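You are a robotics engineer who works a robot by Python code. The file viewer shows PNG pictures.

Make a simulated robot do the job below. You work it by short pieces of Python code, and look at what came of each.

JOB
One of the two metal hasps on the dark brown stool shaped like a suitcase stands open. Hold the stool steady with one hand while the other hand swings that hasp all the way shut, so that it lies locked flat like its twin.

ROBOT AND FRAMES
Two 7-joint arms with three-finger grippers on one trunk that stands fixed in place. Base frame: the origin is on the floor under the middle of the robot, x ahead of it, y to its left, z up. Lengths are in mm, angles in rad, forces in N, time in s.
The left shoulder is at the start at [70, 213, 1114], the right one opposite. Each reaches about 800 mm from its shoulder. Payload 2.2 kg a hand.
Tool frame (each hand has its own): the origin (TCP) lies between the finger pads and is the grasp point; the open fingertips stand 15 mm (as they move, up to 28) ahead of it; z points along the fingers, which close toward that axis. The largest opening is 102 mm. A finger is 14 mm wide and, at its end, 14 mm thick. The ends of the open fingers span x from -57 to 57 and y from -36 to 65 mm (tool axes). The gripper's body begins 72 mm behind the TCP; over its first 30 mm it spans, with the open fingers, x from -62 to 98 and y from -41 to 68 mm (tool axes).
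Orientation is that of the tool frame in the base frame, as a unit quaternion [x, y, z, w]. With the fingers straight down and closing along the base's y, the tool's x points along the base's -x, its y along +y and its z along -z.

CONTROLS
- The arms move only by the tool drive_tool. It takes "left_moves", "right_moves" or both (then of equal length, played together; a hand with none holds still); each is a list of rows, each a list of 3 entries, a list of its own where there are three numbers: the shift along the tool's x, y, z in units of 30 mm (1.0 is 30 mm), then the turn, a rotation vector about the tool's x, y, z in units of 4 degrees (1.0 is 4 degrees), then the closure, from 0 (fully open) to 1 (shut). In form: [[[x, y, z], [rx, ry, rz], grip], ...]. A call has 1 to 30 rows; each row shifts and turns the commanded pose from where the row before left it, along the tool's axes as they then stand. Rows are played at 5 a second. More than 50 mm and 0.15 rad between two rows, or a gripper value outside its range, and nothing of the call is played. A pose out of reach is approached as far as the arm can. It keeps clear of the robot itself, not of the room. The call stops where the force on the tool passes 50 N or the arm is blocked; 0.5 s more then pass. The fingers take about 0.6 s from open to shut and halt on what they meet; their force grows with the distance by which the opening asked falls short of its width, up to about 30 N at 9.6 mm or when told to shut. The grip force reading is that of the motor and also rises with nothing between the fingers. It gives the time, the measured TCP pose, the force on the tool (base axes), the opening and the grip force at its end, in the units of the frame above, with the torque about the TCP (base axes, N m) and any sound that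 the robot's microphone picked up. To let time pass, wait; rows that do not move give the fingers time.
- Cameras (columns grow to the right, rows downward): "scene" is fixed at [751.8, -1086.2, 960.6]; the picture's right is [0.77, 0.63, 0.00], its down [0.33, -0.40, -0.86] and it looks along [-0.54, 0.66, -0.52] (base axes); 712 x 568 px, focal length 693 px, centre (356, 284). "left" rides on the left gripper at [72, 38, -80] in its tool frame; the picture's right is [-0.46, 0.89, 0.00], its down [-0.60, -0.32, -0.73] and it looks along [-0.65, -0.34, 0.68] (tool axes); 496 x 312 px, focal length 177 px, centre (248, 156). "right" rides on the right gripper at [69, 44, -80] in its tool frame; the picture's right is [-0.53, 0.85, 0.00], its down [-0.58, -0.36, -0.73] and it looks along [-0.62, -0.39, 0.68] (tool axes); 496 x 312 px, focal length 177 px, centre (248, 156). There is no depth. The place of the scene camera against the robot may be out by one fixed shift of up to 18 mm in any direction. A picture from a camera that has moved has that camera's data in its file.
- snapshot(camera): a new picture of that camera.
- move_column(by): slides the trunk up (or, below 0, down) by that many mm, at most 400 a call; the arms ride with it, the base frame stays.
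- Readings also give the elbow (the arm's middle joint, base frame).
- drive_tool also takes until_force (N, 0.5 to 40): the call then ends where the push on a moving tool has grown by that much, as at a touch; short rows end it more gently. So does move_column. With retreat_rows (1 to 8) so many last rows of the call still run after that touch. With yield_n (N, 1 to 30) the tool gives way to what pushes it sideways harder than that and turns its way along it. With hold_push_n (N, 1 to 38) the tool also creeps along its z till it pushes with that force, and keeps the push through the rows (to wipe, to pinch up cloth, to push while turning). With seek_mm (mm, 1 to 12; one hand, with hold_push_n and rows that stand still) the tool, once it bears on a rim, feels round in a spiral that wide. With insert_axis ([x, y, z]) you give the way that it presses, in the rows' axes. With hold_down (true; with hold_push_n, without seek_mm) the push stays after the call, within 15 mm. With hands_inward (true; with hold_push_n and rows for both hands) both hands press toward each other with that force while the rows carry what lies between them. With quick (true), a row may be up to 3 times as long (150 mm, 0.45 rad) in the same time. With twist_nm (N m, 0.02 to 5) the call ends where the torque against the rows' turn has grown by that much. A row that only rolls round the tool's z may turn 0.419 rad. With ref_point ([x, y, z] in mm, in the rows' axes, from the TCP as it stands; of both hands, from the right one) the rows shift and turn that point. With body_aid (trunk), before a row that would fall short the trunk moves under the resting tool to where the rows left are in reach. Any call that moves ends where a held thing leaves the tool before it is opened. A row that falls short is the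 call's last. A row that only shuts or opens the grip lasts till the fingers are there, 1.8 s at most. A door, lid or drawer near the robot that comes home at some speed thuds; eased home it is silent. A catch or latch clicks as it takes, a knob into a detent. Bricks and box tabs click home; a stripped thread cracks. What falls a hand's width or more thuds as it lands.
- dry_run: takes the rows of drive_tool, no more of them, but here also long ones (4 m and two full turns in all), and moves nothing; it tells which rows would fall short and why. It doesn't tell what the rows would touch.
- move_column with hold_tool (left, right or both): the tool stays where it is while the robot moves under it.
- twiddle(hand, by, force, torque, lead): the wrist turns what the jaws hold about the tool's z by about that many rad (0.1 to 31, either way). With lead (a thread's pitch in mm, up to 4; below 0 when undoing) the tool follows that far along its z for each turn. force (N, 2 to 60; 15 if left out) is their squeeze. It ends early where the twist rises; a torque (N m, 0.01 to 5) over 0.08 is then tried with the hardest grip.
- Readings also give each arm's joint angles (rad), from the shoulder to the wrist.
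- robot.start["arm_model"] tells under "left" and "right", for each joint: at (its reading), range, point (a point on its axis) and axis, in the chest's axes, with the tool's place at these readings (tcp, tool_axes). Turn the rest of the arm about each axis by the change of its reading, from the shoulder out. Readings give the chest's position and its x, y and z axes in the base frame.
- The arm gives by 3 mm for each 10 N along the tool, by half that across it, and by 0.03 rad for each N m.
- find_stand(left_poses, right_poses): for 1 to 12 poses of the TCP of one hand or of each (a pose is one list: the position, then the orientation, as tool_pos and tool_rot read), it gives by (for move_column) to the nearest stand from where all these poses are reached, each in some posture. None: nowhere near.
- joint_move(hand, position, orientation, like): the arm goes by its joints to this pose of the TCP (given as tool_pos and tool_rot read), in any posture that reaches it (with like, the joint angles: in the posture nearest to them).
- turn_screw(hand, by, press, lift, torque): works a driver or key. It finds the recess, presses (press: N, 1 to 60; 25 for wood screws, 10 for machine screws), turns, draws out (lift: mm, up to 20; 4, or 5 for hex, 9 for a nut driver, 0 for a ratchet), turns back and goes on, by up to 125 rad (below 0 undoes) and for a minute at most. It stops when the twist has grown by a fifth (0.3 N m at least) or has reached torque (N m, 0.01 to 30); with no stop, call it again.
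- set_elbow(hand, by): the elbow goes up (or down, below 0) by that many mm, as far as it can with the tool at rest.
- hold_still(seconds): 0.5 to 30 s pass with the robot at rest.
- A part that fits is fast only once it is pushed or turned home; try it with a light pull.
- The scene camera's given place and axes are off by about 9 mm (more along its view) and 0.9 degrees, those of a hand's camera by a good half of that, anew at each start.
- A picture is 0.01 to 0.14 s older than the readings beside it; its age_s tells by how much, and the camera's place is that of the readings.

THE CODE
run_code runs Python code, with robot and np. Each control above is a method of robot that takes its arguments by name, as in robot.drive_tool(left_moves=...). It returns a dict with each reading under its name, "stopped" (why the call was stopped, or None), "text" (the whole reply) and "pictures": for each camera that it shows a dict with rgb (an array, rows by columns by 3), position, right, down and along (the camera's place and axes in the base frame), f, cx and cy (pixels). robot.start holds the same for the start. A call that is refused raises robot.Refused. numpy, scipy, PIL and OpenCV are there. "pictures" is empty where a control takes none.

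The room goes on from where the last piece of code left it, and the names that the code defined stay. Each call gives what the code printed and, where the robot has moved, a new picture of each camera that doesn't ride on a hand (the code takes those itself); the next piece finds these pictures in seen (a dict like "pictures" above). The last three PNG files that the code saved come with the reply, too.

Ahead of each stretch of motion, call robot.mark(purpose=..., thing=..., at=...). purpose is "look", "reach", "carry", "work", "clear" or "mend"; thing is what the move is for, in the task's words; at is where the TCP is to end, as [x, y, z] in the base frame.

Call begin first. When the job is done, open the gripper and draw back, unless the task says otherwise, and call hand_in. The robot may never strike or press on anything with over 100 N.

Request:
begin()

```text
The code runs in /workdir/runs/start0.
t: 0.0
left_tool_pos: [347.6, -36.1, 683.8]
left_tool_rot: [0.001, 1.0, 0.0, 0.0]
left_ft_force: [-0.6, 0.6, -0.3]
left_torque: [0.02, 0.0, -0.02]
left_finger_gap: 100.1
left_gripper_force: 0.0
left_joint angles: [0.22, -0.131, -0.757, 1.674, 0.061, -1.922, 0.787]
left_elbow: [153.9, 155.1, 829.6]
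right_tool_pos: [228.6, -344.6, 655.8]
right_tool_rot: [-0.001, 1.0, 0.0, -0.001]
right_ft_force: [0.4, 0.3, -0.2]
right_torque: [0.0, 0.02, -0.01]
right_finger_gap: 99.6
right_gripper_force: 0.1
right_joint angles: [-0.461, 1.304, -0.41, 2.182, 0.778, -1.07, 0.817]
right_elbow: [53.3, -501.3, 1018.4]
trunk travel left (down, up): [-651.0, 289.0]
chest position: [0.3, -0.0, 1113.2]
chest axes: [[1.0, 0.0, 0.0], [0.0, 1.0, 0.0], [0.0, 0.0, 1.0]]
at 0 s; pictures: scene
```

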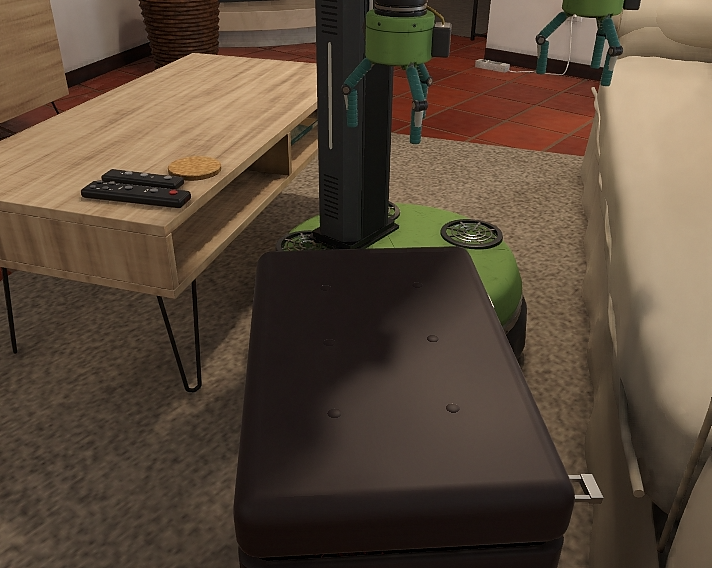

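```python
from PIL import Image
import json
print({k:v for k,v in robot.start.items() if k not in('pictures','text')})
P={}
for c in ['scene','left','right']:
    r=robot.snapshot(camera=c)
    p=r['pictures'][c]; P[c]=p
    print(c,{k:v for k,v in p.items() if k!='rgb'})
    im=Image.fromarray(p['rgb']); im=im.resize((im.width*2,im.height*2),Image.LANCZOS); im.save(c+'0.png')
```

```text
{'stopped': None, 't': 0.0, 'left_tool_pos': [347.6, -36.1, 683.8], 'left_tool_rot': [0.001, 1.0, 0.0, 0.0], 'left_ft_force': [-0.6, 0.6, -0.3], 'left_torque': [0.02, 0.0, -0.02], 'left_finger_gap': 100.1, 'left_gripper_force': 0.0, 'left_joint angles': [0.22, -0.131, -0.757, 1.674, 0.061, -1.922, 0.787], 'left_elbow': [153.9, 155.1, 829.6], 'right_tool_pos': [228.6, -344.6, 655.8], 'right_tool_rot': [-0.001, 1.0, 0.0, -0.001], 'right_ft_force': [0.4, 0.3, -0.2], 'right_torque': [0.0, 0.02, -0.01], 'right_finger_gap': 99.6, 'right_gripper_force': 0.1, 'right_joint angles': [-0.461, 1.304, -0.41, 2.182, 0.778, -1.07, 0.817], 'right_elbow': [53.3, -501.3, 1018.4], 'trunk travel left (down, up)': [-651.0, 289.0], 'chest position': [0.3, -0.0, 1113.2], 'chest axes': [[1.0, 0.0, 0.0], [0.0, 1.0, 0.0], [0.0, 0.0, 1.0]], 'arm_model': {'left': {'at': [0.21991, -0.1316, -0.75817, 1.67325, 0.06091, -1.92231, 0.78662], 'range': [[-1.15192, 2.96706], [-0.40143, 2.56563], [-2.56563, 2.56563], [0.03491, 2.51327], [-2.86234, 2.86234], [-2.00713, 2.00713], [-3.00197, 3.00197]], 'point': [[70.0, 146.2, 0.0], [70.0, 213.3, 0.0], [89.6, 201.4, -87.5], [155.0, 154.1, -284.7], [222.3, 89.1, -281.0], [347.9, -36.7, -215.9], [347.9, -36.7, -270.9]], 'axis': [[0.0, -1.0, 0.0], [0.9759, 0.0, 0.2182], [-0.2163, 0.1312, 0.9675], [-0.6918, -0.7198, -0.0571], [-0.6632, 0.6647, -0.344], [-0.7079, -0.7063, 0.0], [0.0003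, -0.0002, 1.0]], 'slides': [False, False, False, False, False, False, False], 'tcp': [347.8, -36.6, -429.4], 'tool_axes': [[-1.0, -0.0001, 0.0003], [-0.0001, 1.0, 0.0002], [-0.0003, 0.0002, -1.0]]}, 'right': {'at': [-0.46024, 1.30463, -0.41033, 2.18201, 0.77772, -1.06936, 0.81594], 'range': [[-1.15192, 2.96706], [-0.40143, 2.56563], [-2.56563, 2.56563], [0.03491, 2.51327], [-2.86234, 2.86234], [-2.00713, 2.00713], [-3.00197, 3.00197]], 'point': [[70.0, -146.2, 0.0], [70.0, -213.3, 0.0], [59.4, -300.6, -21.3], [53.5, -501.3, -92.7], [114.9, -465.2, -153.5], [228.4, -344.2, -244.5], [228.4, -344.2, -299.5]], 'axis': [[0.0, -1.0, 0.0], [-0.8959, 0.0, 0.4443], [-0.1169, -0.9648, -0.2357], [0.7504, -0.2412, 0.6153], [0.5998, 0.6396, -0.4808], [0.7295, -0.684, 0.0001], [0.0, -0.0001, -1.0]], 'slides': [False, False, False, False, False, False, False], 'tcp': [228.4, -344.2, -458.0], 'tool_axes': [[-1.0, -0.0015, 0.0], [-0.0015, 1.0, -0.0001], [0.0, -0.0001, -1.0]]}}}
scene {'position': array([  751.8, -1086.2,   960.6]), 'right': array([0.774 , 0.6332, 0.    ]), 'down': array([ 0.3265, -0.3991, -0.8568]), 'along': array([-0.5425,  0.6631, -0.5157]), 'f': 692.8, 'cx': 356.0, 'cy': 284.0, 'age_s': 0.046}
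left {'position': array([274.4,   1.1, 765.9]), 'right': array([4.647e-01, 8.855e-01, 2.000e-04]), 'down': array([ 0.6037, -0.317 ,  0.7315]), 'along': array([ 0.6477, -0.3398, -0.6819]), 'f': 176.9, 'cx': 248.0, 'cy': 156.0, 'age_s': 0.03}
right {'position': array([ 160. , -299.5,  736.9]), 'right': array([5.338e-01, 8.456e-01, 6.000e-04]), 'down': array([ 0.5762, -0.3643,  0.7315]), 'along': array([ 0.6189, -0.3902, -0.6817]), 'f': 176.9, 'cx': 248.0, 'cy': 156.0, 'age_s': 0.035}
at 0 s; pictures: scene0.png, left0.png, right0.png
```

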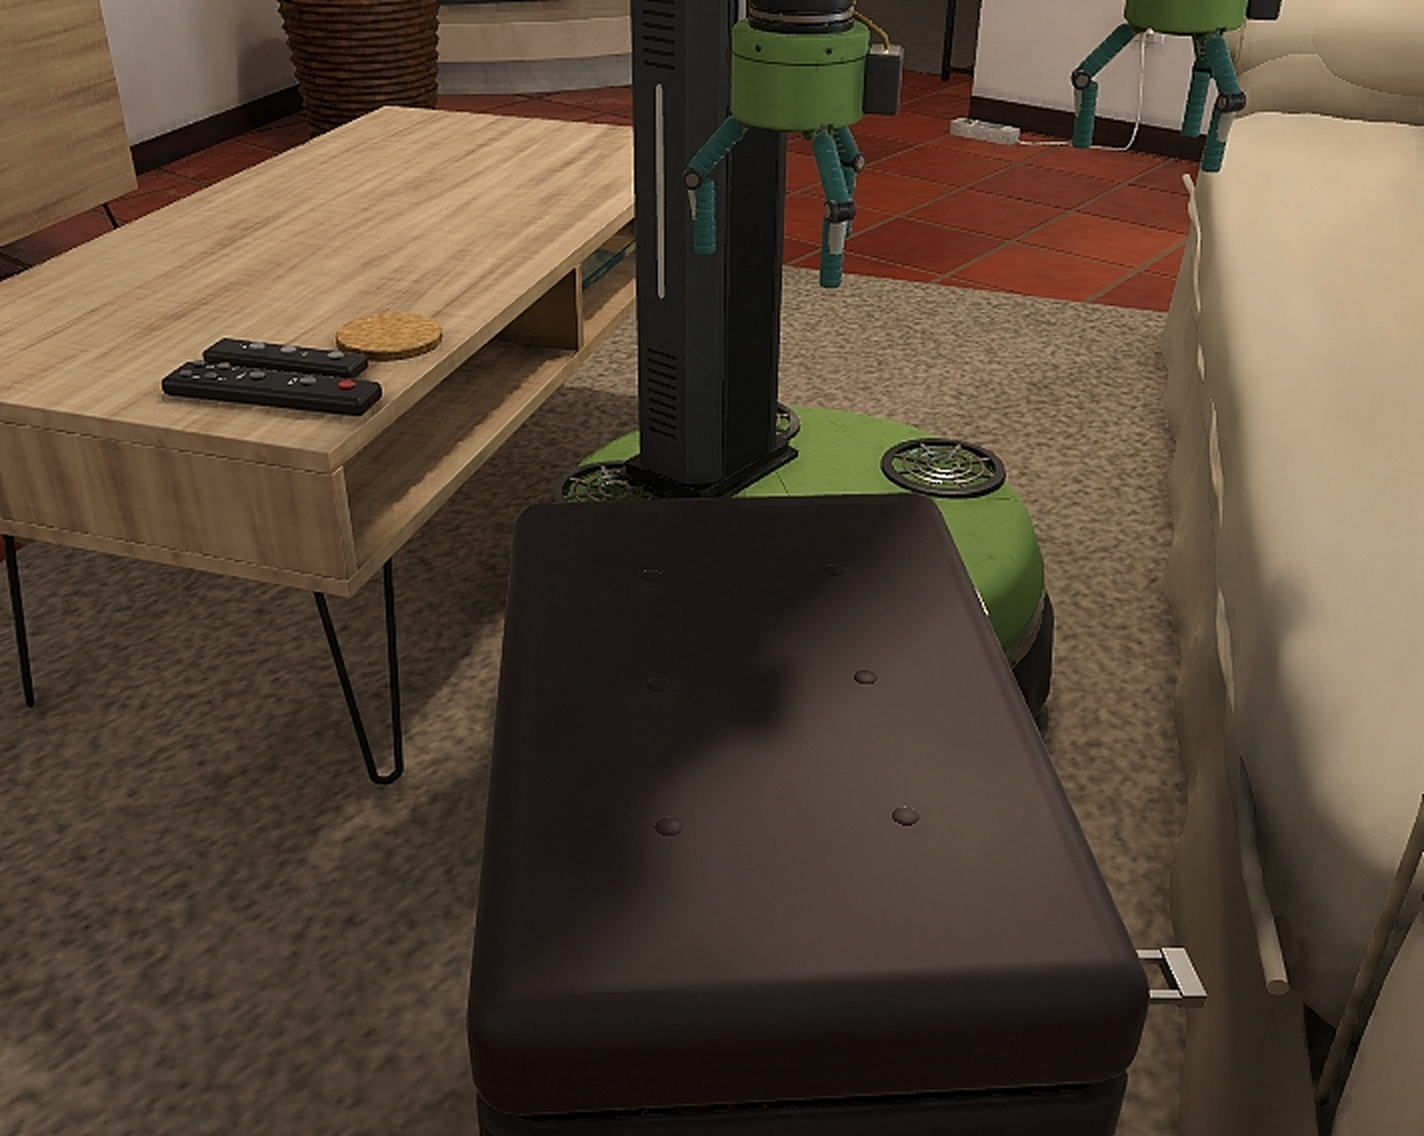

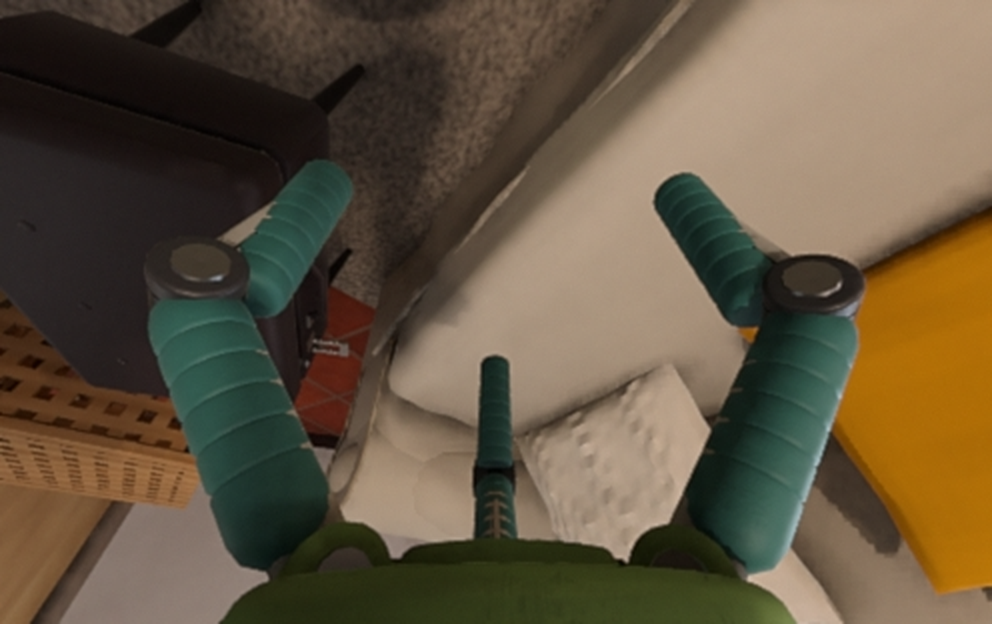

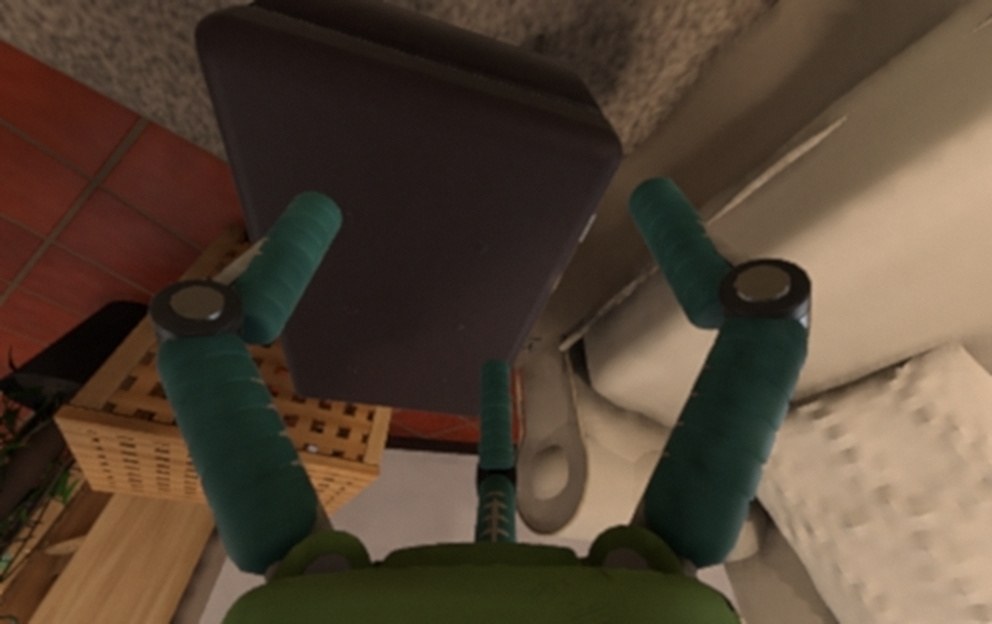

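```python
def crop(p,box,s,name,gam=1.0):
    a=p['rgb'].astype(float)/255
    a=(a**gam*255).astype(np.uint8)
    im=Image.fromarray(a).crop(box); im=im.resize((im.width*s,im.height*s),Image.BICUBIC); im.save(name)
crop(P['scene'],(540,440,640,540),10,'a.png',0.7)
crop(P['left'],(130,130,210,210),12,'b.png',0.6)
crop(P['right'],(80,0,330,230),5,'c.png',0.6)
```

```text
at 0 s; pictures: a.png, b.png, c.png
```

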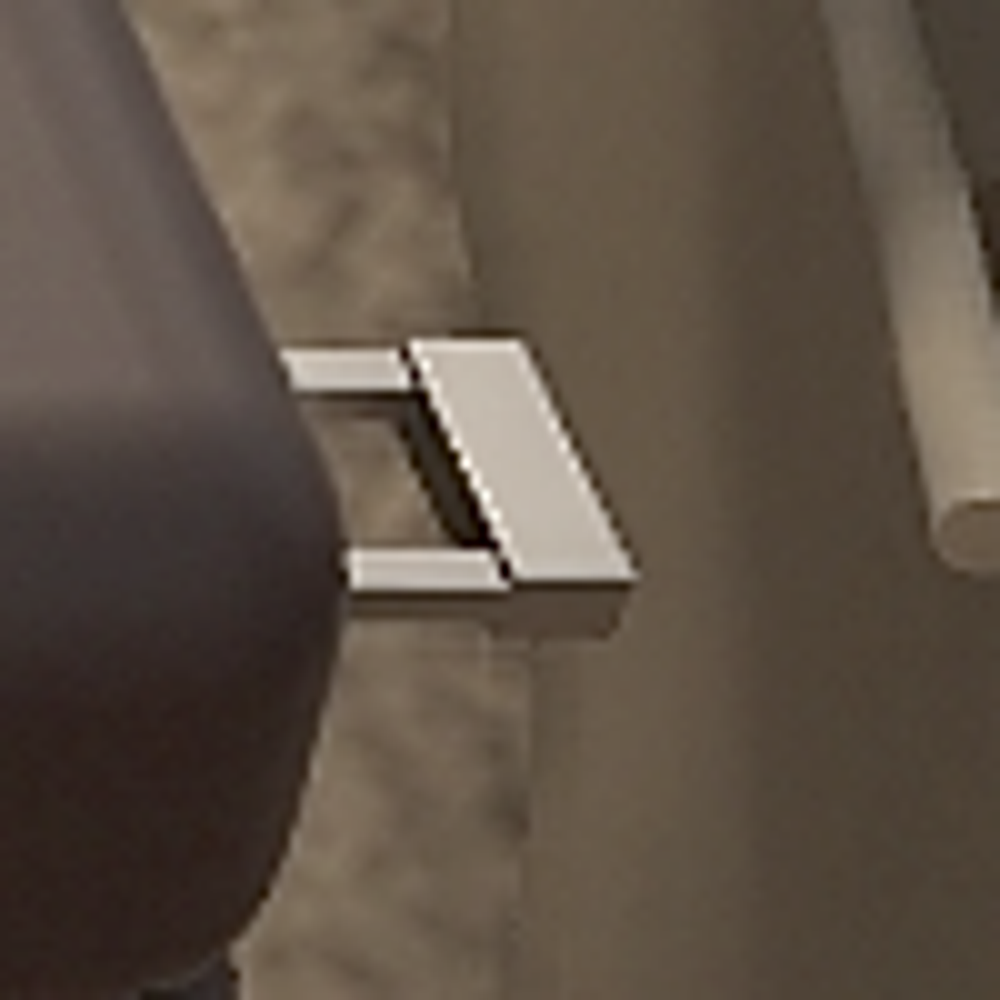

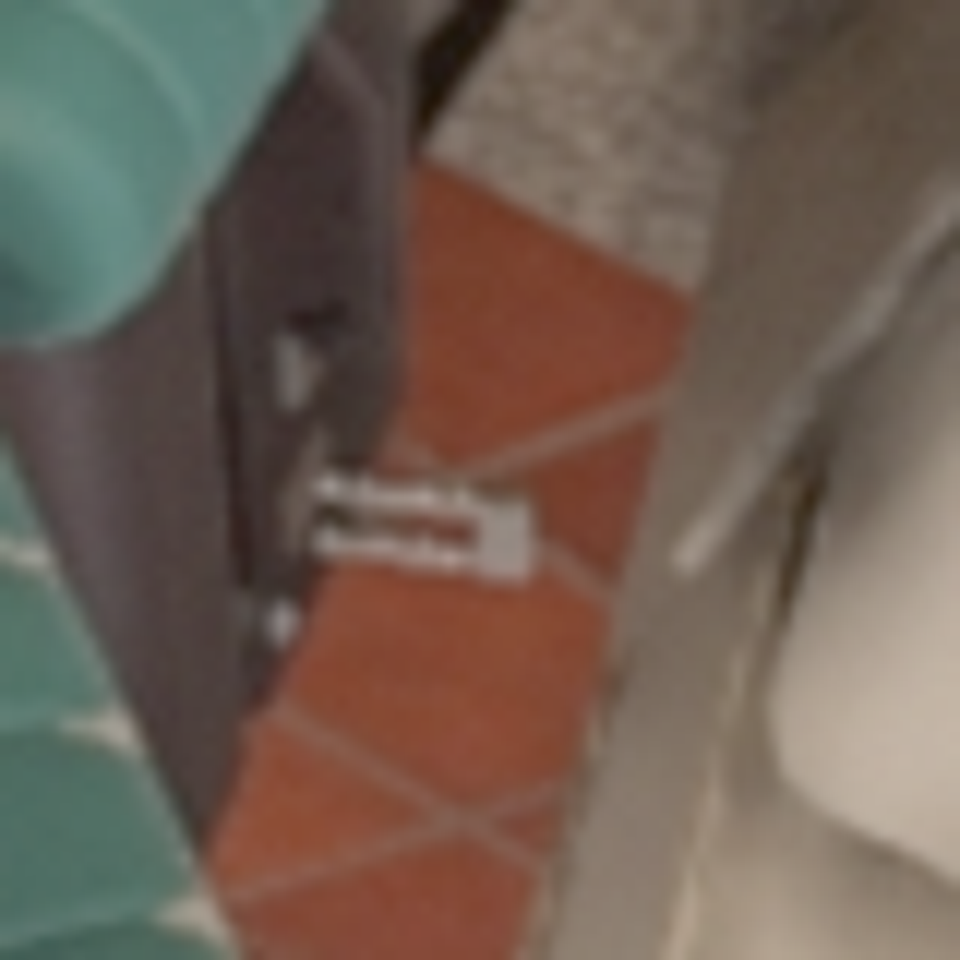

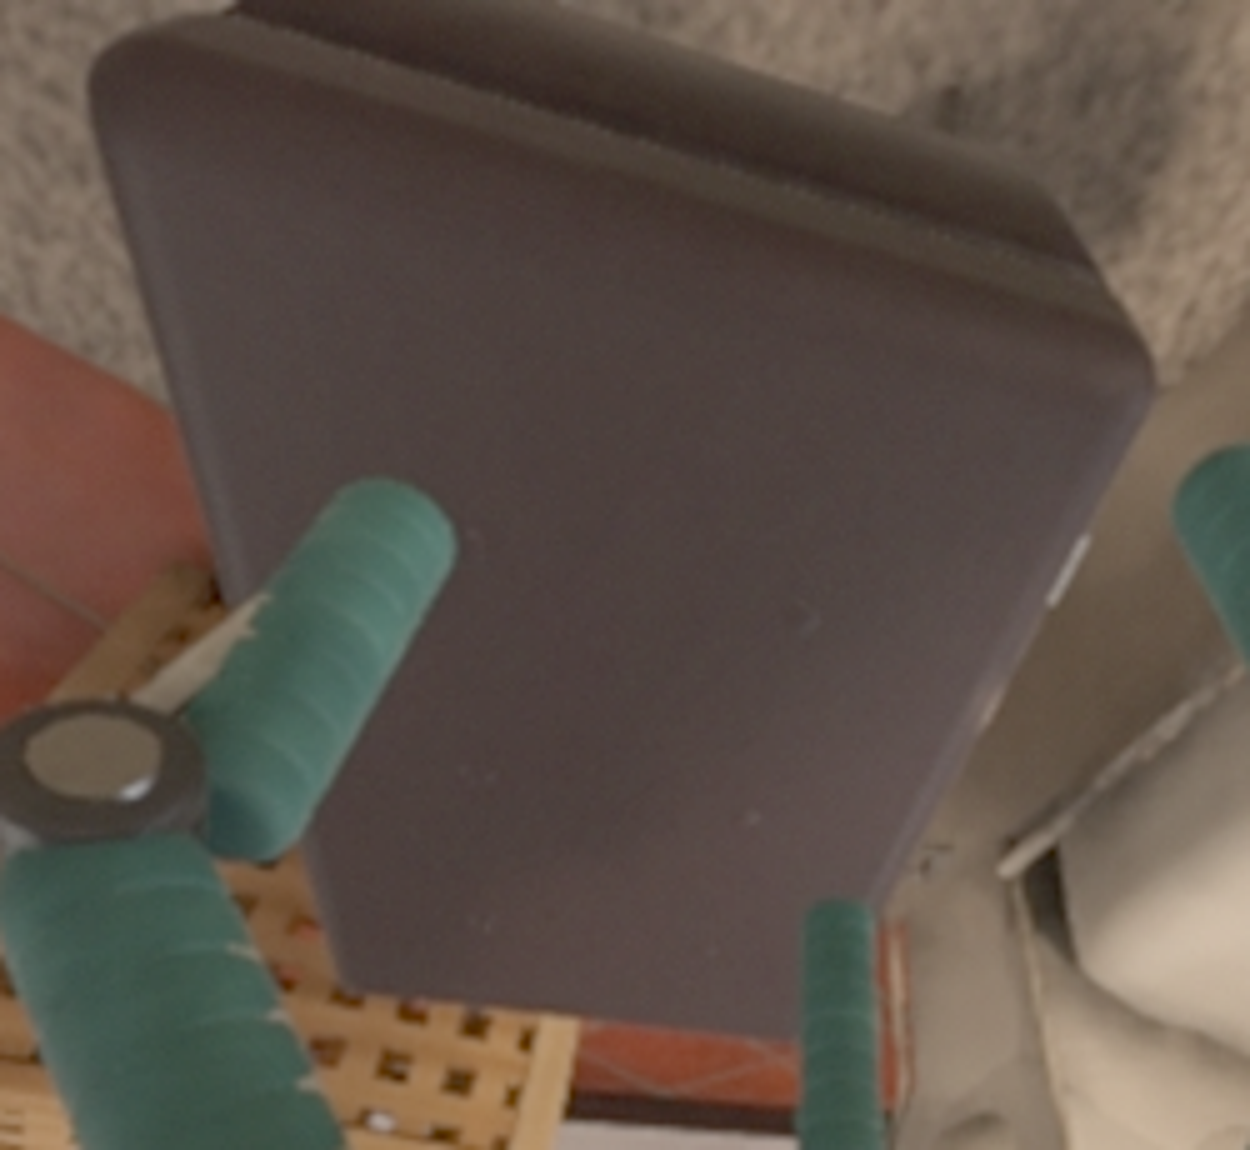

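```python
np.set_printoptions(precision=1,suppress=True)
def ray(p,u,v):
    d=p['along']+p['right']*(u-p['cx'])/p['f']+p['down']*(v-p['cy'])/p['f']
    return np.array(p['position'],float),d/np.linalg.norm(d)
def tri(*obs):
    A=np.zeros((3,3));b=np.zeros(3);R=[]
    for p,u,v in obs:
        o,d=ray(p,u,v);M=np.eye(3)-np.outer(d,d);A+=M;b+=M@o;R.append((o,M))
    x=np.linalg.solve(A,b)
    return x,[round(float(np.linalg.norm(M@(x-o))),1) for o,M in R]
def atz(p,u,v,z):
    o,d=ray(p,u,v);return o+d*(z-o[2])/d[2]
def proj(p,x):
    x=np.array(x,float)-p['position'];z=x@p['along']
    return np.array([p['cx']+p['f']*(x@p['right'])/z,p['cy']+p['f']*(x@p['down'])/z])
S,L,Rr=P['scene'],P['left'],P['right']
print('tip centre',tri((S,592,486),(L,130+505/12,130+540/12)))
print('tip centre3',tri((S,592,486),(L,130+505/12,130+540/12),(Rr,80+950/5,862/5)))
print('sofa piping end',tri((S,638,493),(L,130+685/12,130+560/12),(Rr,80+1005/5,870/5)))
for n,s,r in [('b1',(417,285),(808,620)),('b2',(432.5,338.5),(752,818)),('b3',(452.5,408),(712,950)),('b4',(326,287.5),(472,545)),('b5',(329,342),(478,772)),('b6',(334,413),(485,922))]:
    print(n,tri((S,*s),(Rr,80+r[0]/5,r[1]/5)))
crop(P['left'],(0,0,220,220),5,'b.png',0.55)
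crop(P['scene'],(220,230,712,568),3,'a.png',0.6)
```

```text
tip centre (array([ 610.9, -495.6,  368.5]), [1.4, 1.4])
tip centre3 (array([ 609.8, -494. ,  366.6]), [0.7, 3.3, 2.9])
sofa piping end (array([ 651.9, -465.8,  357.7]), [2.1, 4.0, 5.2])
b1 (array([ 313.1, -414. ,  479.4]), [4.1, 4.1])
b2 (array([ 394.6, -498.6,  474.9]), [3.6, 3.6])
b3 (array([ 478. , -586.6,  471. ]), [2.4, 2.4])
b4 (array([ 226.4, -495.6,  477.9]), [7.6, 7.6])
b5 (array([ 306.3, -583.1,  474.6]), [6.0, 6.0])
b6 (array([ 389.8, -672.5,  472.2]), [4.7, 4.7])
at 0 s; pictures: b.png, a.png
```

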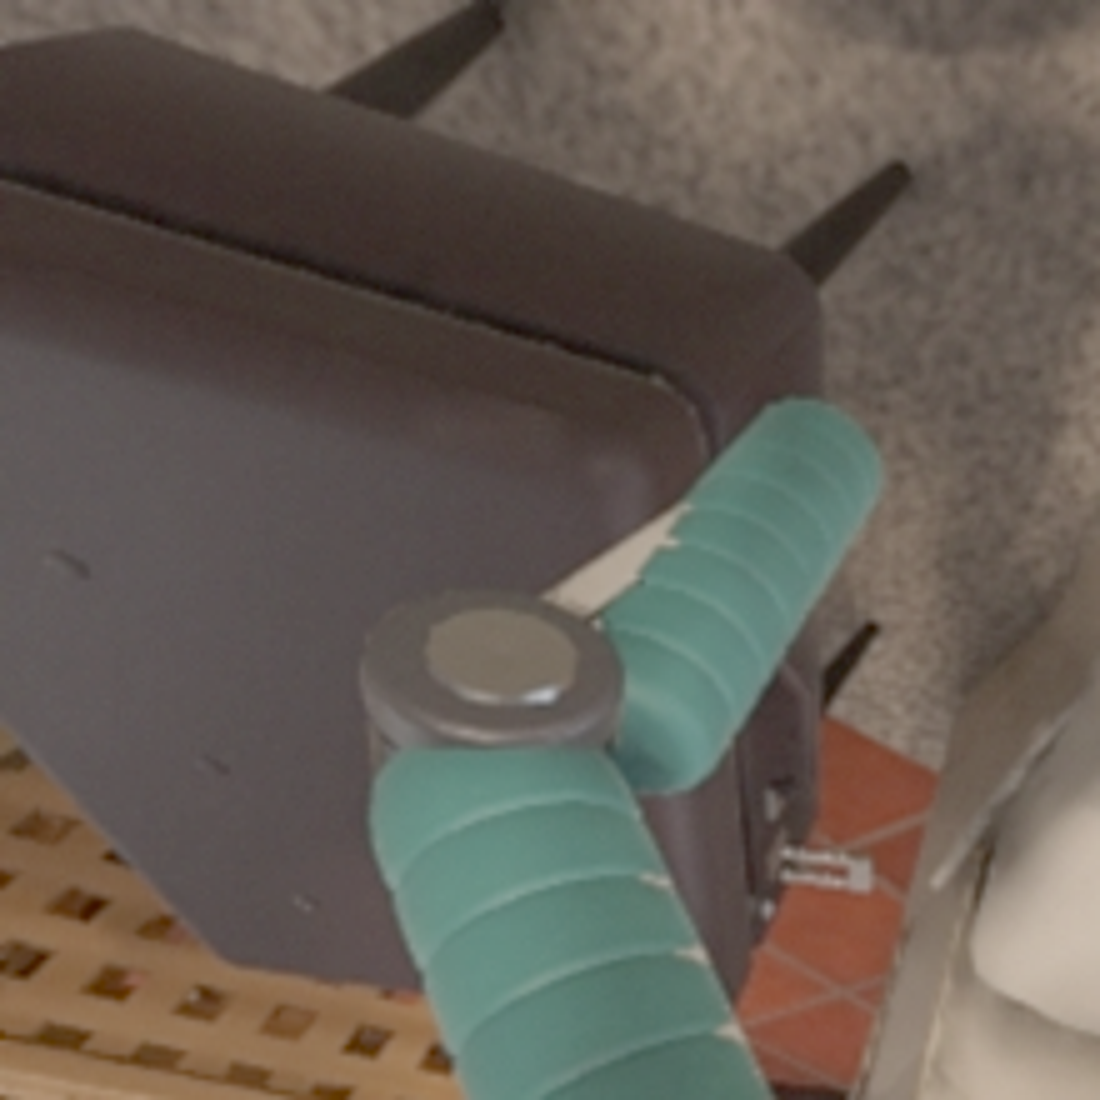

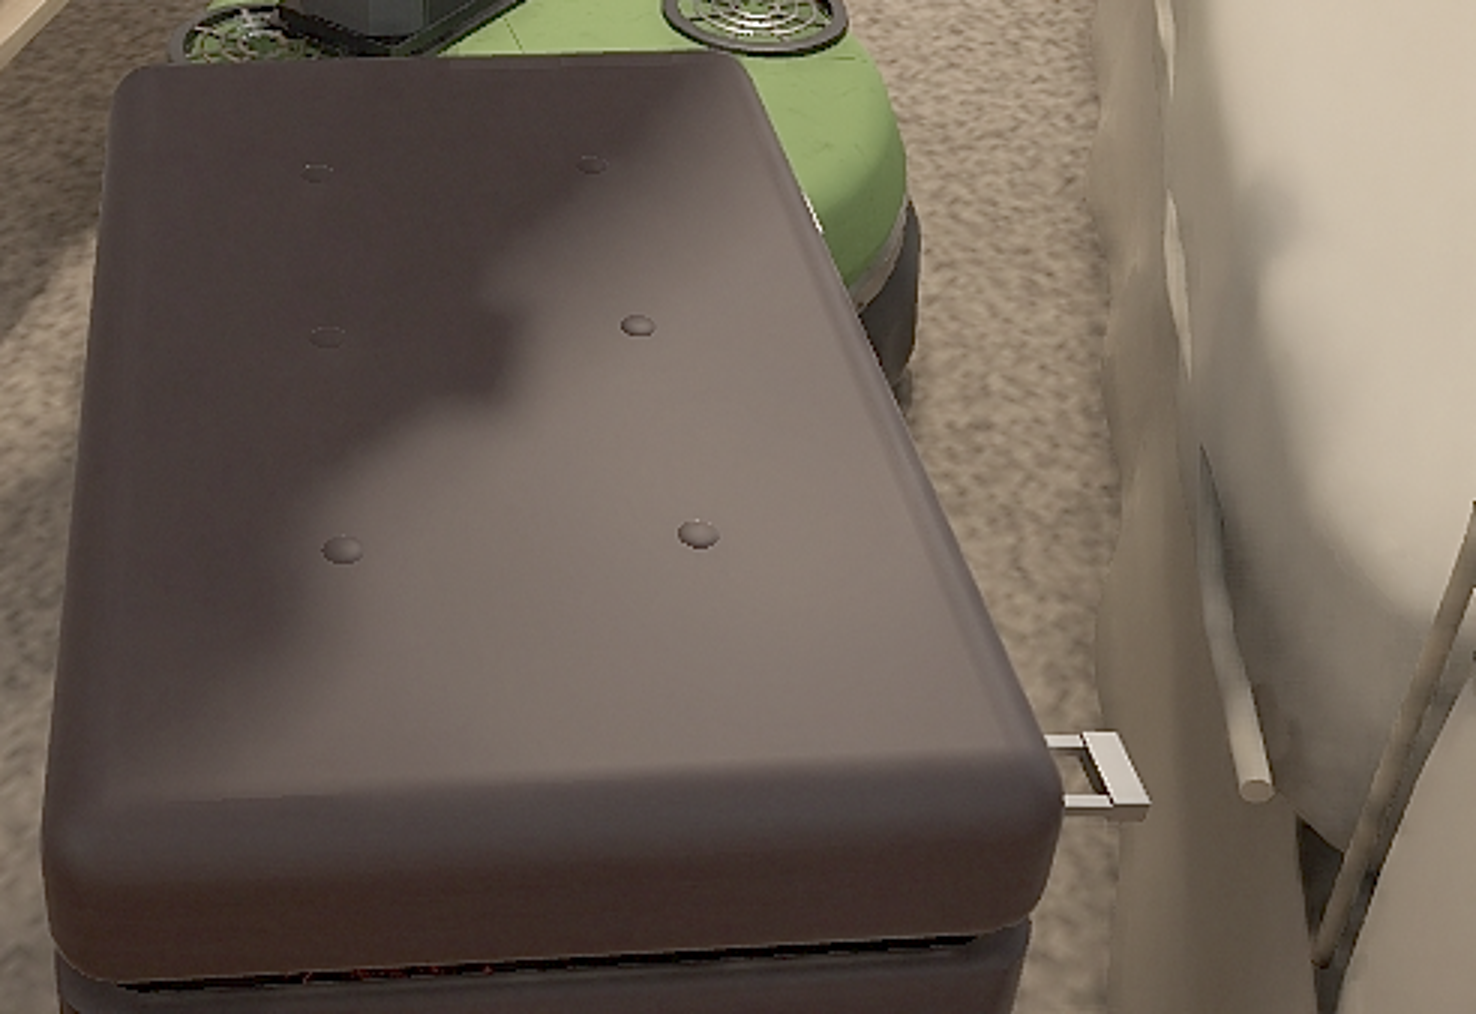

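```python
B={}
for n,s,r,l in [('b1',(417,285),(808,620),(68,565)),('b2',(432.5,338.5),(752,818),(212,765)),('b3',(452.5,408),(712,950),(306,903))]:
    print(n,tri((S,*s),(L,l[0]/5,l[1]/5)),tri((Rr,80+r[0]/5,r[1]/5),(L,l[0]/5,l[1]/5)))
    B[n]=tri((S,*s),(L,l[0]/5,l[1]/5),(Rr,80+r[0]/5,r[1]/5))[0];print(B[n])
A=B['b3']-B['b1'];A[2]=0;A/=np.linalg.norm(A);N=np.array([-A[1],A[0],0]);Z=np.array([0,0,1.])
print(A*1000,N*1000)
def sn(x): return np.array([x@A,x@N,x[2]])
def W(s,n,z): return A*s+N*n+Z*z
def T(name,*o):
    x,e=tri(*o);print(name,x,sn(x),e)
T('tip',(S,592,486),(L,130+505/12,130+540/12))
T('twin',(S,491,301.5),(Rr,80+1068/5,570/5))
T('piping end',(S,638,493),(L,130+685/12,130+560/12),(Rr,80+1005/5,870/5))
for nm,(u,v) in dict(c1=(581,474),c2=(592,474),c3=(604,498),c4=(591.5,498)).items(): print(nm,sn(atz(S,u,v,368.5)))
print('hinge?',sn(atz(L,130+315/12,130+515/12,368)))
def atn(p,u,v,n):
    o,d=ray(p,u,v);return o+d*(n-o@N)/(d@N)
for n in (30,35,40,45): print(n,'staple',sn(atn(L,130+280/12,130+622/12,n)),'hinge',sn(atn(L,130+315/12,130+515/12,n)),'other',sn(atn(L,130+292/12,130+370/12,n)))
for u,v in [(262,254),(466,249),(572,485),(235,505),(520,368),(246,380)]: print(sn(atz(S,u,v,462)))
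crop(P['scene'],(512,0,712,568),2,'a.png',0.9)
crop(P['left'],(150,0,400,260),4,'b.png',0.9)
crop(P['right'],(246,0,496,260),4,'c.png',0.9)
```

```text
b1 (array([ 272.8, -417.8,  491.8]), [38.2, 38.2]) (array([ 255. , -368.7,  556.4]), [14.1, 14.1])
[ 282.6 -409.1  498.9]
b2 (array([ 350.2, -506.9,  485.9]), [43.2, 43.2]) (array([ 310. , -425. ,  558.2]), [9.9, 9.9])
[ 358.2 -492.5  491.7]
b3 (array([ 431.8, -602.2,  482.9]), [48.1, 48.1]) (array([ 365.4, -483.6,  558.8]), [6.3, 6.3])
[ 438.3 -582.6  485.7]
[ 667.8 -744.3    0. ] [744.3 667.8   0. ]
tip [ 610.9 -495.6  368.5] [776.9 123.7 368.5] [1.4, 1.4]
twin [ 377.8 -329.5  436.6] [497.5  61.2 436.6] [0.3, 0.3]
piping end [ 651.9 -465.8  357.7] [782.1 174.1 357.7] [2.1, 4.0, 5.2]
c1 [758.6 115.8 368.5]
c2 [759.2 128.3 368.5]
c3 [794.3 129.6 368.5]
c4 [793.7 115.9 368.5]
hinge? [785.4  69.6 368. ]
30 staple [980.4  30.  290.5] hinge [961.8  30.  251.6] other [844.4  30.  272.2]
35 staple [957.6  35.  304.1] hinge [939.5  35.  266.3] other [825.5  35.  286.3]
40 staple [934.8  40.  317.7] hinge [917.3  40.  281. ] other [806.6  40.  300.4]
45 staple [912.   45.  331.2] hinge [895.   45.  295.7] other [787.7  45.  314.5]
[ 389.2 -265.3  462. ]
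[387.4  44.  462. ]
[859.   58.4 462. ]
[ 868.5 -256.1  462. ]
[680.8  53.6 462. ]
[ 688.3 -262.4  462. ]
at 0 s; pictures: a.png, b.png, c.png
```

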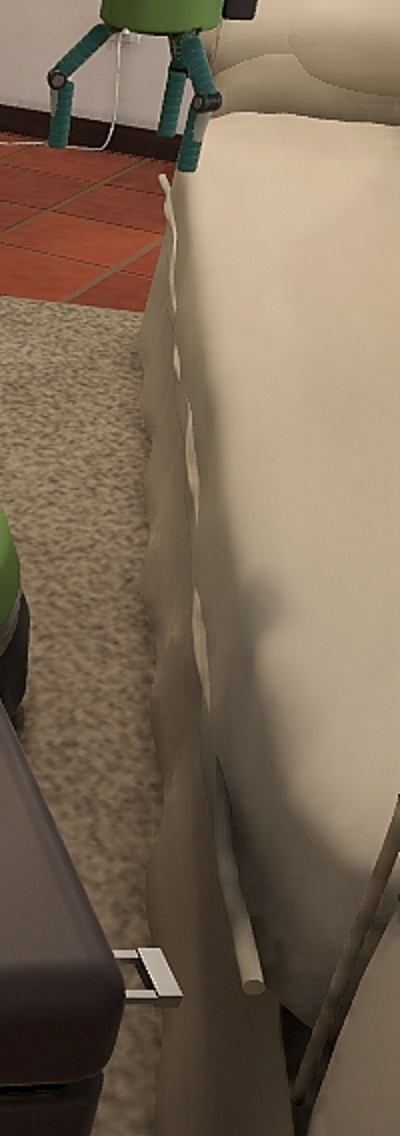

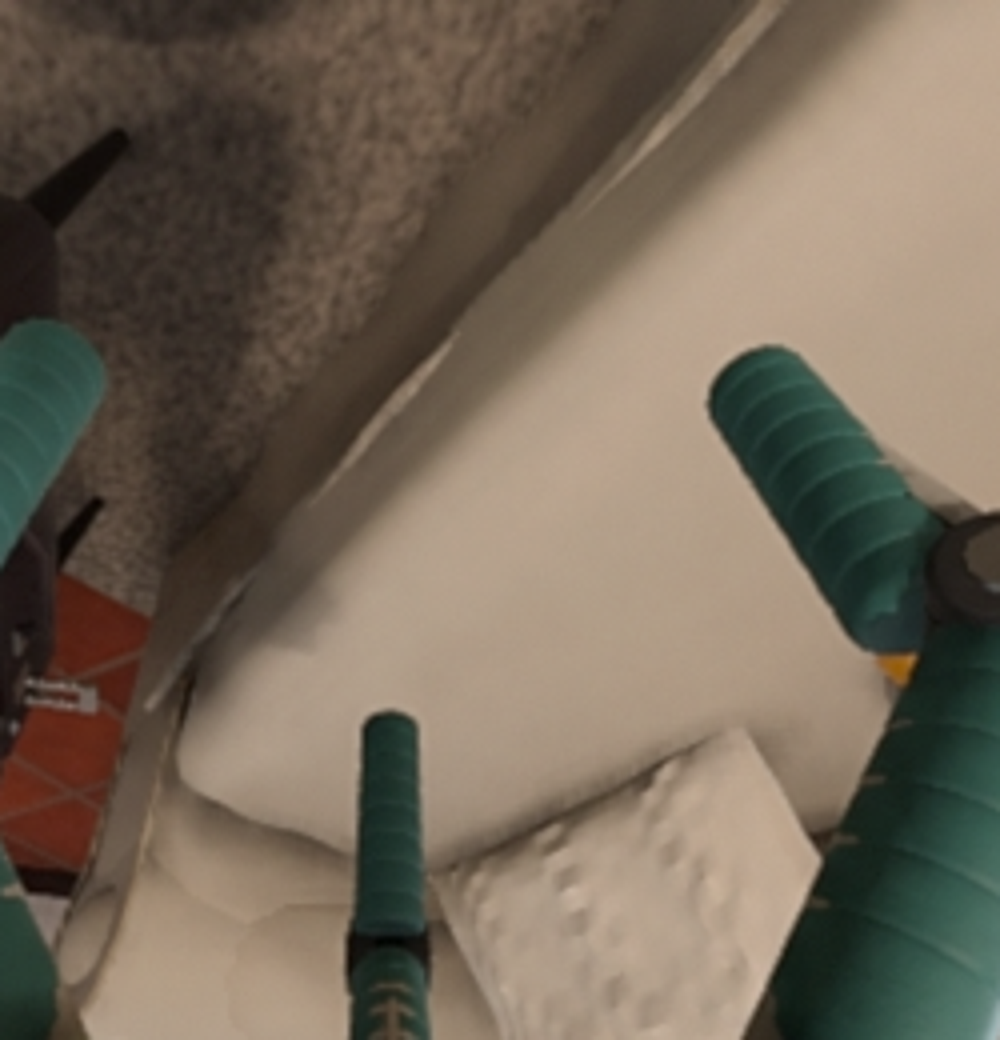

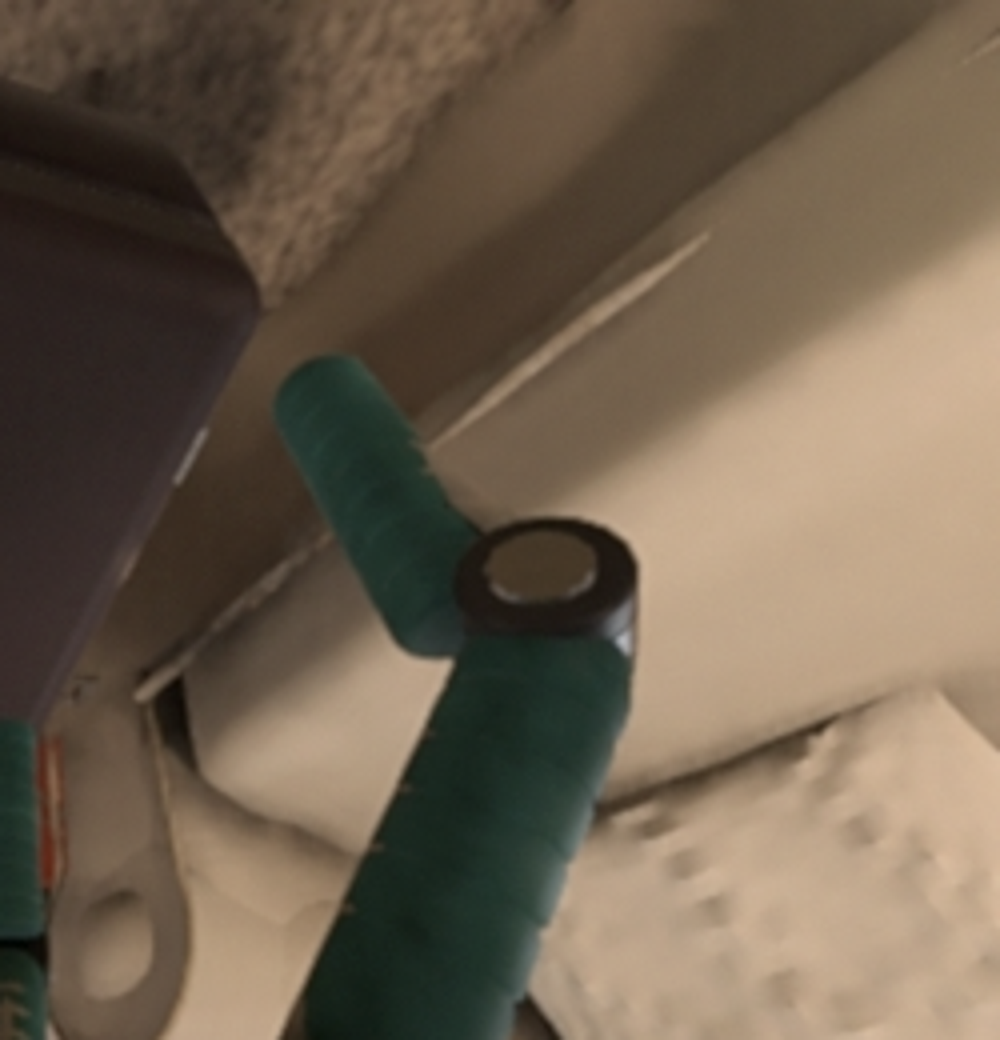

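```python
B={}
for n,s,r,l in [('b4',(326,287.5),(472,545),(68,565)),('b5',(329,342),(478,772),(212,765)),('b6',(334,413),(485,922),(306,903))]:
    print(n,tri((S,*s),(L,l[0]/5,l[1]/5)))
for z in (470,480):
    pts=[atz(S,*s,z) for s in [(417,285),(432.5,338.5),(452.5,408),(326,287.5),(329,342),(334,413)]]
    print(np.array(pts))
    print([np.degrees(np.arctan2(*(pts[j]-pts[i])[[1,0]])) for i,j in [(0,2),(3,5),(3,0),(4,1),(5,2)]])
ang=np.radians(-46.5)
A=np.array([np.cos(ang),np.sin(ang),0]);N=np.array([-A[1],A[0],0])
T('tip',(S,592,486),(L,130+505/12,130+540/12))
T('twin',(S,491,301.5),(Rr,80+1068/5,570/5))
T('piping end',(S,638,493),(L,130+685/12,130+560/12),(Rr,80+1005/5,870/5))
T('piping mid start',(S,512+196/2,588/2),(L,150+458/4,332/4),(Rr,246+708/4,232/4))
T('piping mid end',(S,512+208/2,710/2),(L,150+310/4,505/4),(Rr,246+428/4,448/4))
T('cushion corner',(L,150+182/4,778/4),(Rr,246+203/4,778/4))
T('pillow corner',(L,150+742/4,730/4),(Rr,246+925/4,686/4))
T('arm scroll',(L,150+85/4,940/4),(Rr,246+115/4,940/4))
for nm,(u,v) in dict(c1=(581,474),c2=(592,474),c3=(604,498),c4=(591.5,498)).items(): print(nm,sn(atz(S,u,v,368.5)))
print('hinge?',sn(atz(L,130+315/12,130+515/12,368)))
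def ats(p,u,v,s):
    o,d=ray(p,u,v);return o+d*(s-o@A)/(d@A)
print('staple',sn(ats(L,130+280/12,130+622/12,780)),'hinge',sn(ats(L,130+315/12,130+515/12,780)))
for u,v in [(262,254),(466,249),(572,485),(235,505),(520,368),(246,380)]: print(sn(atz(S,u,v,462)))
print('seam',sn(ats(S,220+1020/3,230+925/3,870)),sn(ats(S,220+100/3,230+985/3,870)))
for p in ([70,213,1114],[70,-213,1114],[347.6,-36.1,683.8],[228.6,-344.6,655.8],[0,0,0]): print(sn(np.array(p,float)))
```

```text
b4 (array([ 227.4, -497.1,  474.1]), [9.3, 9.3])
b5 (array([ 309.2, -585. ,  472.5]), [8.3, 8.3])
b6 (array([ 392.2, -674.5,  471.8]), [6.0, 6.0])
[[ 302.1 -404.5  470. ]
 [ 388.9 -495.9  470. ]
 [ 475.9 -587.7  470. ]
 [ 209.9 -488.4  470. ]
 [ 296.4 -580.9  470. ]
 [ 384.  -673.   470. ]]
[np.float64(-46.49431549148321), np.float64(-46.69418699030157), np.float64(42.31606073502624), np.float64(42.58708938037055), np.float64(42.86776609746101)]
[[ 311.2 -418.4  480. ]
 [ 396.3 -507.9  480. ]
 [ 481.5 -597.8  480. ]
 [ 221.  -500.6  480. ]
 [ 305.6 -591.2  480. ]
 [ 391.5 -681.4  480. ]]
[np.float64(-46.494315491483206), np.float64(-46.69418699030157), np.float64(42.316060735026205), np.float64(42.587089380370614), np.float64(42.86776609746101)]
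tip [ 610.9 -495.6  368.5] [780.  102.  368.5] [1.4, 1.4]
twin [ 377.8 -329.5  436.6] [499.1  47.3 436.6] [0.3, 0.3]
piping end [ 651.9 -465.8  357.7] [786.6 152.2 357.7] [2.1, 4.0, 5.2]
piping mid start [460.4 -57.9 346.2] [358.9 294.1 346.2] [4.3, 5.7, 7.3]
piping mid end [ 529.  -204.6  340.8] [512.6 242.9 340.8] [1.7, 4.8, 4.2]
cushion corner [ 697.5 -442.   421.4] [800.8 201.7 421.4] [0.4, 0.4]
pillow corner [829.2  30.7 435.7] [548.5 622.6 435.7] [2.0, 2.0]
arm scroll [ 732.3 -553.9  531.5] [905.8 149.9 531.5] [6.5, 6.5]
c1 [761.5  94.6 368.5]
c2 [762.5 107.1 368.5]
c3 [797.6 107.4 368.5]
c4 [796.6  93.7 368.5]
hinge? [787.   47.7 368. ]
staple [780.   52.6 410.9] hinge [780.   49.4 372.7]
[ 381.7 -276.1  462. ]
[388.5  33.2 462. ]
[860.3  34.4 462. ]
[ 861.  -280.3  462. ]
[682.   34.6 462. ]
[ 680.7 -281.5  462. ]
seam [870.   29.3 399.3] [ 870.  -268.1  398. ]
[-106.3  197.4 1114. ]
[ 202.7  -95.8 1114. ]
[265.5 227.3 683.8]
[407.3 -71.4 655.8]
[0. 0. 0.]
at 0 s; pictures: none, as the robot has not moved
```

```python
from scipy.spatial.transform import Rotation as Ro, Slerp
from scipy.optimize import least_squares
for u,v in [(905,165),(490,10),(870,625)]: print('foot',sn(atz(L,u/5,v/5,5)))
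for u,v in [(790,672),(812,700),(812,790),(778,800)]: print('handle@350',sn(atz(L,u/5,v/5,350)))
AM=robot.start['arm_model']
def fk(h,q,zc):
    m=AM[h];R=np.eye(3);t=np.zeros(3);pts=[]
    for i in range(7):
        p=np.array(m['point'][i]);a=np.array(m['axis'][i]);a=a/np.linalg.norm(a)
        pts.append(R@p+t)
        Ri=Ro.from_rotvec(a*(q[i]-m['at'][i])).as_matrix()
        t=t+R@(p-Ri@p);R=R@Ri
    off=np.array([0,0,zc])
    return R@np.array(m['tcp'])+t+off,R@np.array(m['tool_axes']).T,np.array(pts)+off
def ik(h,p,Rm,zc,q0,w=2.0):
    rg=np.array(AM[h]['range'])
    def f(q):
        x,Rq,_=fk(h,q,zc)
        return np.r_[x-p,300*Ro.from_matrix(Rq@Rm.T).as_rotvec(),w*(q-q0)]
    r=least_squares(f,np.clip(q0,rg[:,0]+1e-3,rg[:,1]-1e-3),bounds=(rg[:,0],rg[:,1]))
    return r.x,np.linalg.norm(r.fun[:6])
def ori(th,psi,roll=0):
    # tool z: heading A turned toward -N by psi, th below level; tool direction 30 deg (between two fingers, camera side) faces down
    th,psi=np.radians([th,psi]);hd=A*np.cos(psi)-N*np.sin(psi)
    d=hd*np.cos(th)-Z*np.sin(th);c=-hd*np.sin(th)-Z*np.cos(th)
    M=np.c_[c,np.cross(d,c),d]
    return M@Ro.from_euler('z',-30+roll,degrees=True).as_matrix()
def segd(a,b,c,d):
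    t=np.linspace(0,1,25)[:,None];p=a+(b-a)*t;q=c+(d-c)*t
    return np.min(np.linalg.norm(p[:,None]-q[None],axis=2))
np.set_printoptions(precision=2,suppress=True,linewidth=160)
ql0=np.array(AM['left']['at']);qr0=np.array(AM['right']['at'])
for zc in (760,790):
  for nm,tip,o in [('r0',W(785,98,345),ori(38,12)),('r1',W(785,58,428),ori(35,28))]:
    q,e=ik('right',tip-28*o[:,2],o,zc,qr0);x,_,pr=fk('right',q,zc)
    print(zc,nm,q,round(e,1),'elbow',sn(pr[3]),'wrist',sn(pr[5]))
    for tl,ol in [(W(440,-40,473),ori(45,25)),(W(440,-40,473),ori(55,35)),(W(440,-40,473),ori(45,45)),(W(440,-80,473),ori(40,30))]:
        q2,e2=ik('left',tl-20*ol[:,2],ol,zc,ql0);x2,_,pl=fk('left',q2,zc)
        cr=[pr[1],pr[3],pr[5],x];cl=[pl[1],pl[3],pl[5],x2]
        print('    L',q2,round(e2,1),'elbow',sn(pl[3]),'wr',sn(pl[5]),'min d',round(min(segd(cr[i],cr[i+1],cl[j],cl[j+1]) for i in range(3) for j in range(3))))
def pose(tip,o,k=28): return list(map(float,np.r_[tip-k*o[:,2],Ro.from_matrix(o).as_quat()]))
print(robot.find_stand(left_poses=[pose(W(440,-40,473),ori(45,30))],right_poses=[pose(W(785,98,345),ori(38,12)),pose(W(785,58,428),ori(35,28))])['text'])
```

```text
foot [421.8  23.8   5. ]
foot [ 421.  -237.5    5. ]
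foot [858.8  13.3   5. ]
handle@350 [607.3  52.9 350. ]
handle@350 [627.2  65.3 350. ]
handle@350 [716.3  64.2 350. ]
handle@350 [735.2  41.3 350. ]
760 r0 [ 0.64  0.6  -0.7   1.05 -0.09 -1.17  0.97] 0.1 elbow [433.73 -77.07 564.63] wrist [598.82 137.48 493.73]
    L [ 0.54 -0.4  -1.35  1.59  0.25 -1.29  0.84] 0.1 elbow [ 95.43 201.75 534.22] wr [290.33  29.79 638.12] min d 71
    L [ 1.08 -0.4  -1.56  1.47  0.84 -1.15  0.98] 8.0 elbow [159.65 268.5  633.9 ] wr [325.02  44.42 662.01] min d 67
    L [ 0.53 -0.4  -1.18  1.51  0.56 -1.27  0.31] 0.0 elbow [ 96.66 205.06 535.42] wr [323.2   76.7  638.15] min d 69
    L [ 0.68 -0.4  -1.51  1.55  0.33 -1.1   0.99] 0.5 elbow [114.31 220.78 553.91] wr [284.82   9.81 622.95] min d 66
760 r1 [ 0.73  0.65 -0.68  1.18 -0.08 -1.53  1.04] 0.1 elbow [451.76 -78.82 588.  ] wrist [610.29 150.79 566.55]
    L [ 0.54 -0.4  -1.35  1.59  0.25 -1.29  0.84] 0.1 elbow [ 95.43 201.75 534.22] wr [290.33  29.79 638.12] min d 102
    L [ 1.08 -0.4  -1.56  1.47  0.84 -1.15  0.98] 8.0 elbow [159.65 268.5  633.9 ] wr [325.02  44.42 662.01] min d 97
    L [ 0.53 -0.4  -1.18  1.51  0.56 -1.27  0.31] 0.0 elbow [ 96.66 205.06 535.42] wr [323.2   76.7  638.15] min d 101
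    L [ 0.68 -0.4  -1.51  1.55  0.33 -1.1   0.99] 0.5 elbow [114.31 220.78 553.91] wr [284.82   9.81 622.95] min d 95
790 r0 [ 0.65  0.55 -0.73  0.91 -0.13 -1.07  1.03] 0.1 elbow [428.32 -62.32 590.35] wrist [598.81 137.47 493.75]
    L [ 0.38 -0.4  -1.29  1.54  0.15 -1.23  0.7 ] 0.0 elbow [ 70.65 176.17 545.2 ] wr [290.35  29.76 638.15] min d 80
    L [ 0.96 -0.4  -1.56  1.42  0.75 -1.14  0.91] 5.7 elbow [148.16 256.4  636.86] wr [326.22  41.97 662.7 ] min d 71
    L [ 0.44 -0.4  -1.15  1.46  0.5  -1.23  0.21] 0.0 elbow [ 81.83 189.86 552.85] wr [323.21  76.69 638.16] min d 77
    L [ 0.43 -0.4  -1.4   1.49  0.2  -1.08  0.75] 0.1 elbow [ 77.68 182.66 549.95] wr [285.04   9.46 623.12] min d 78
790 r1 [ 0.72  0.62 -0.7   1.09 -0.1  -1.46  1.08] 0.1 elbow [445.94 -71.37 610.73] wrist [610.28 150.78 566.56]
    L [ 0.38 -0.4  -1.29  1.54  0.15 -1.23  0.7 ] 0.0 elbow [ 70.65 176.17 545.2 ] wr [290.35  29.76 638.15] min d 111
    L [ 0.96 -0.4  -1.56  1.42  0.75 -1.14  0.91] 5.7 elbow [148.16 256.4  636.86] wr [326.22  41.97 662.7 ] min d 101
    L [ 0.44 -0.4  -1.15  1.46  0.5  -1.23  0.21] 0.0 elbow [ 81.83 189.86 552.85] wr [323.21  76.69 638.16] min d 110
    L [ 0.43 -0.4  -1.4   1.49  0.2  -1.08  0.75] 0.1 elbow [ 77.68 182.66 549.95] wr [285.04   9.46 623.12] min d 107
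by: -600.0
at 0 s; pictures: scene
```

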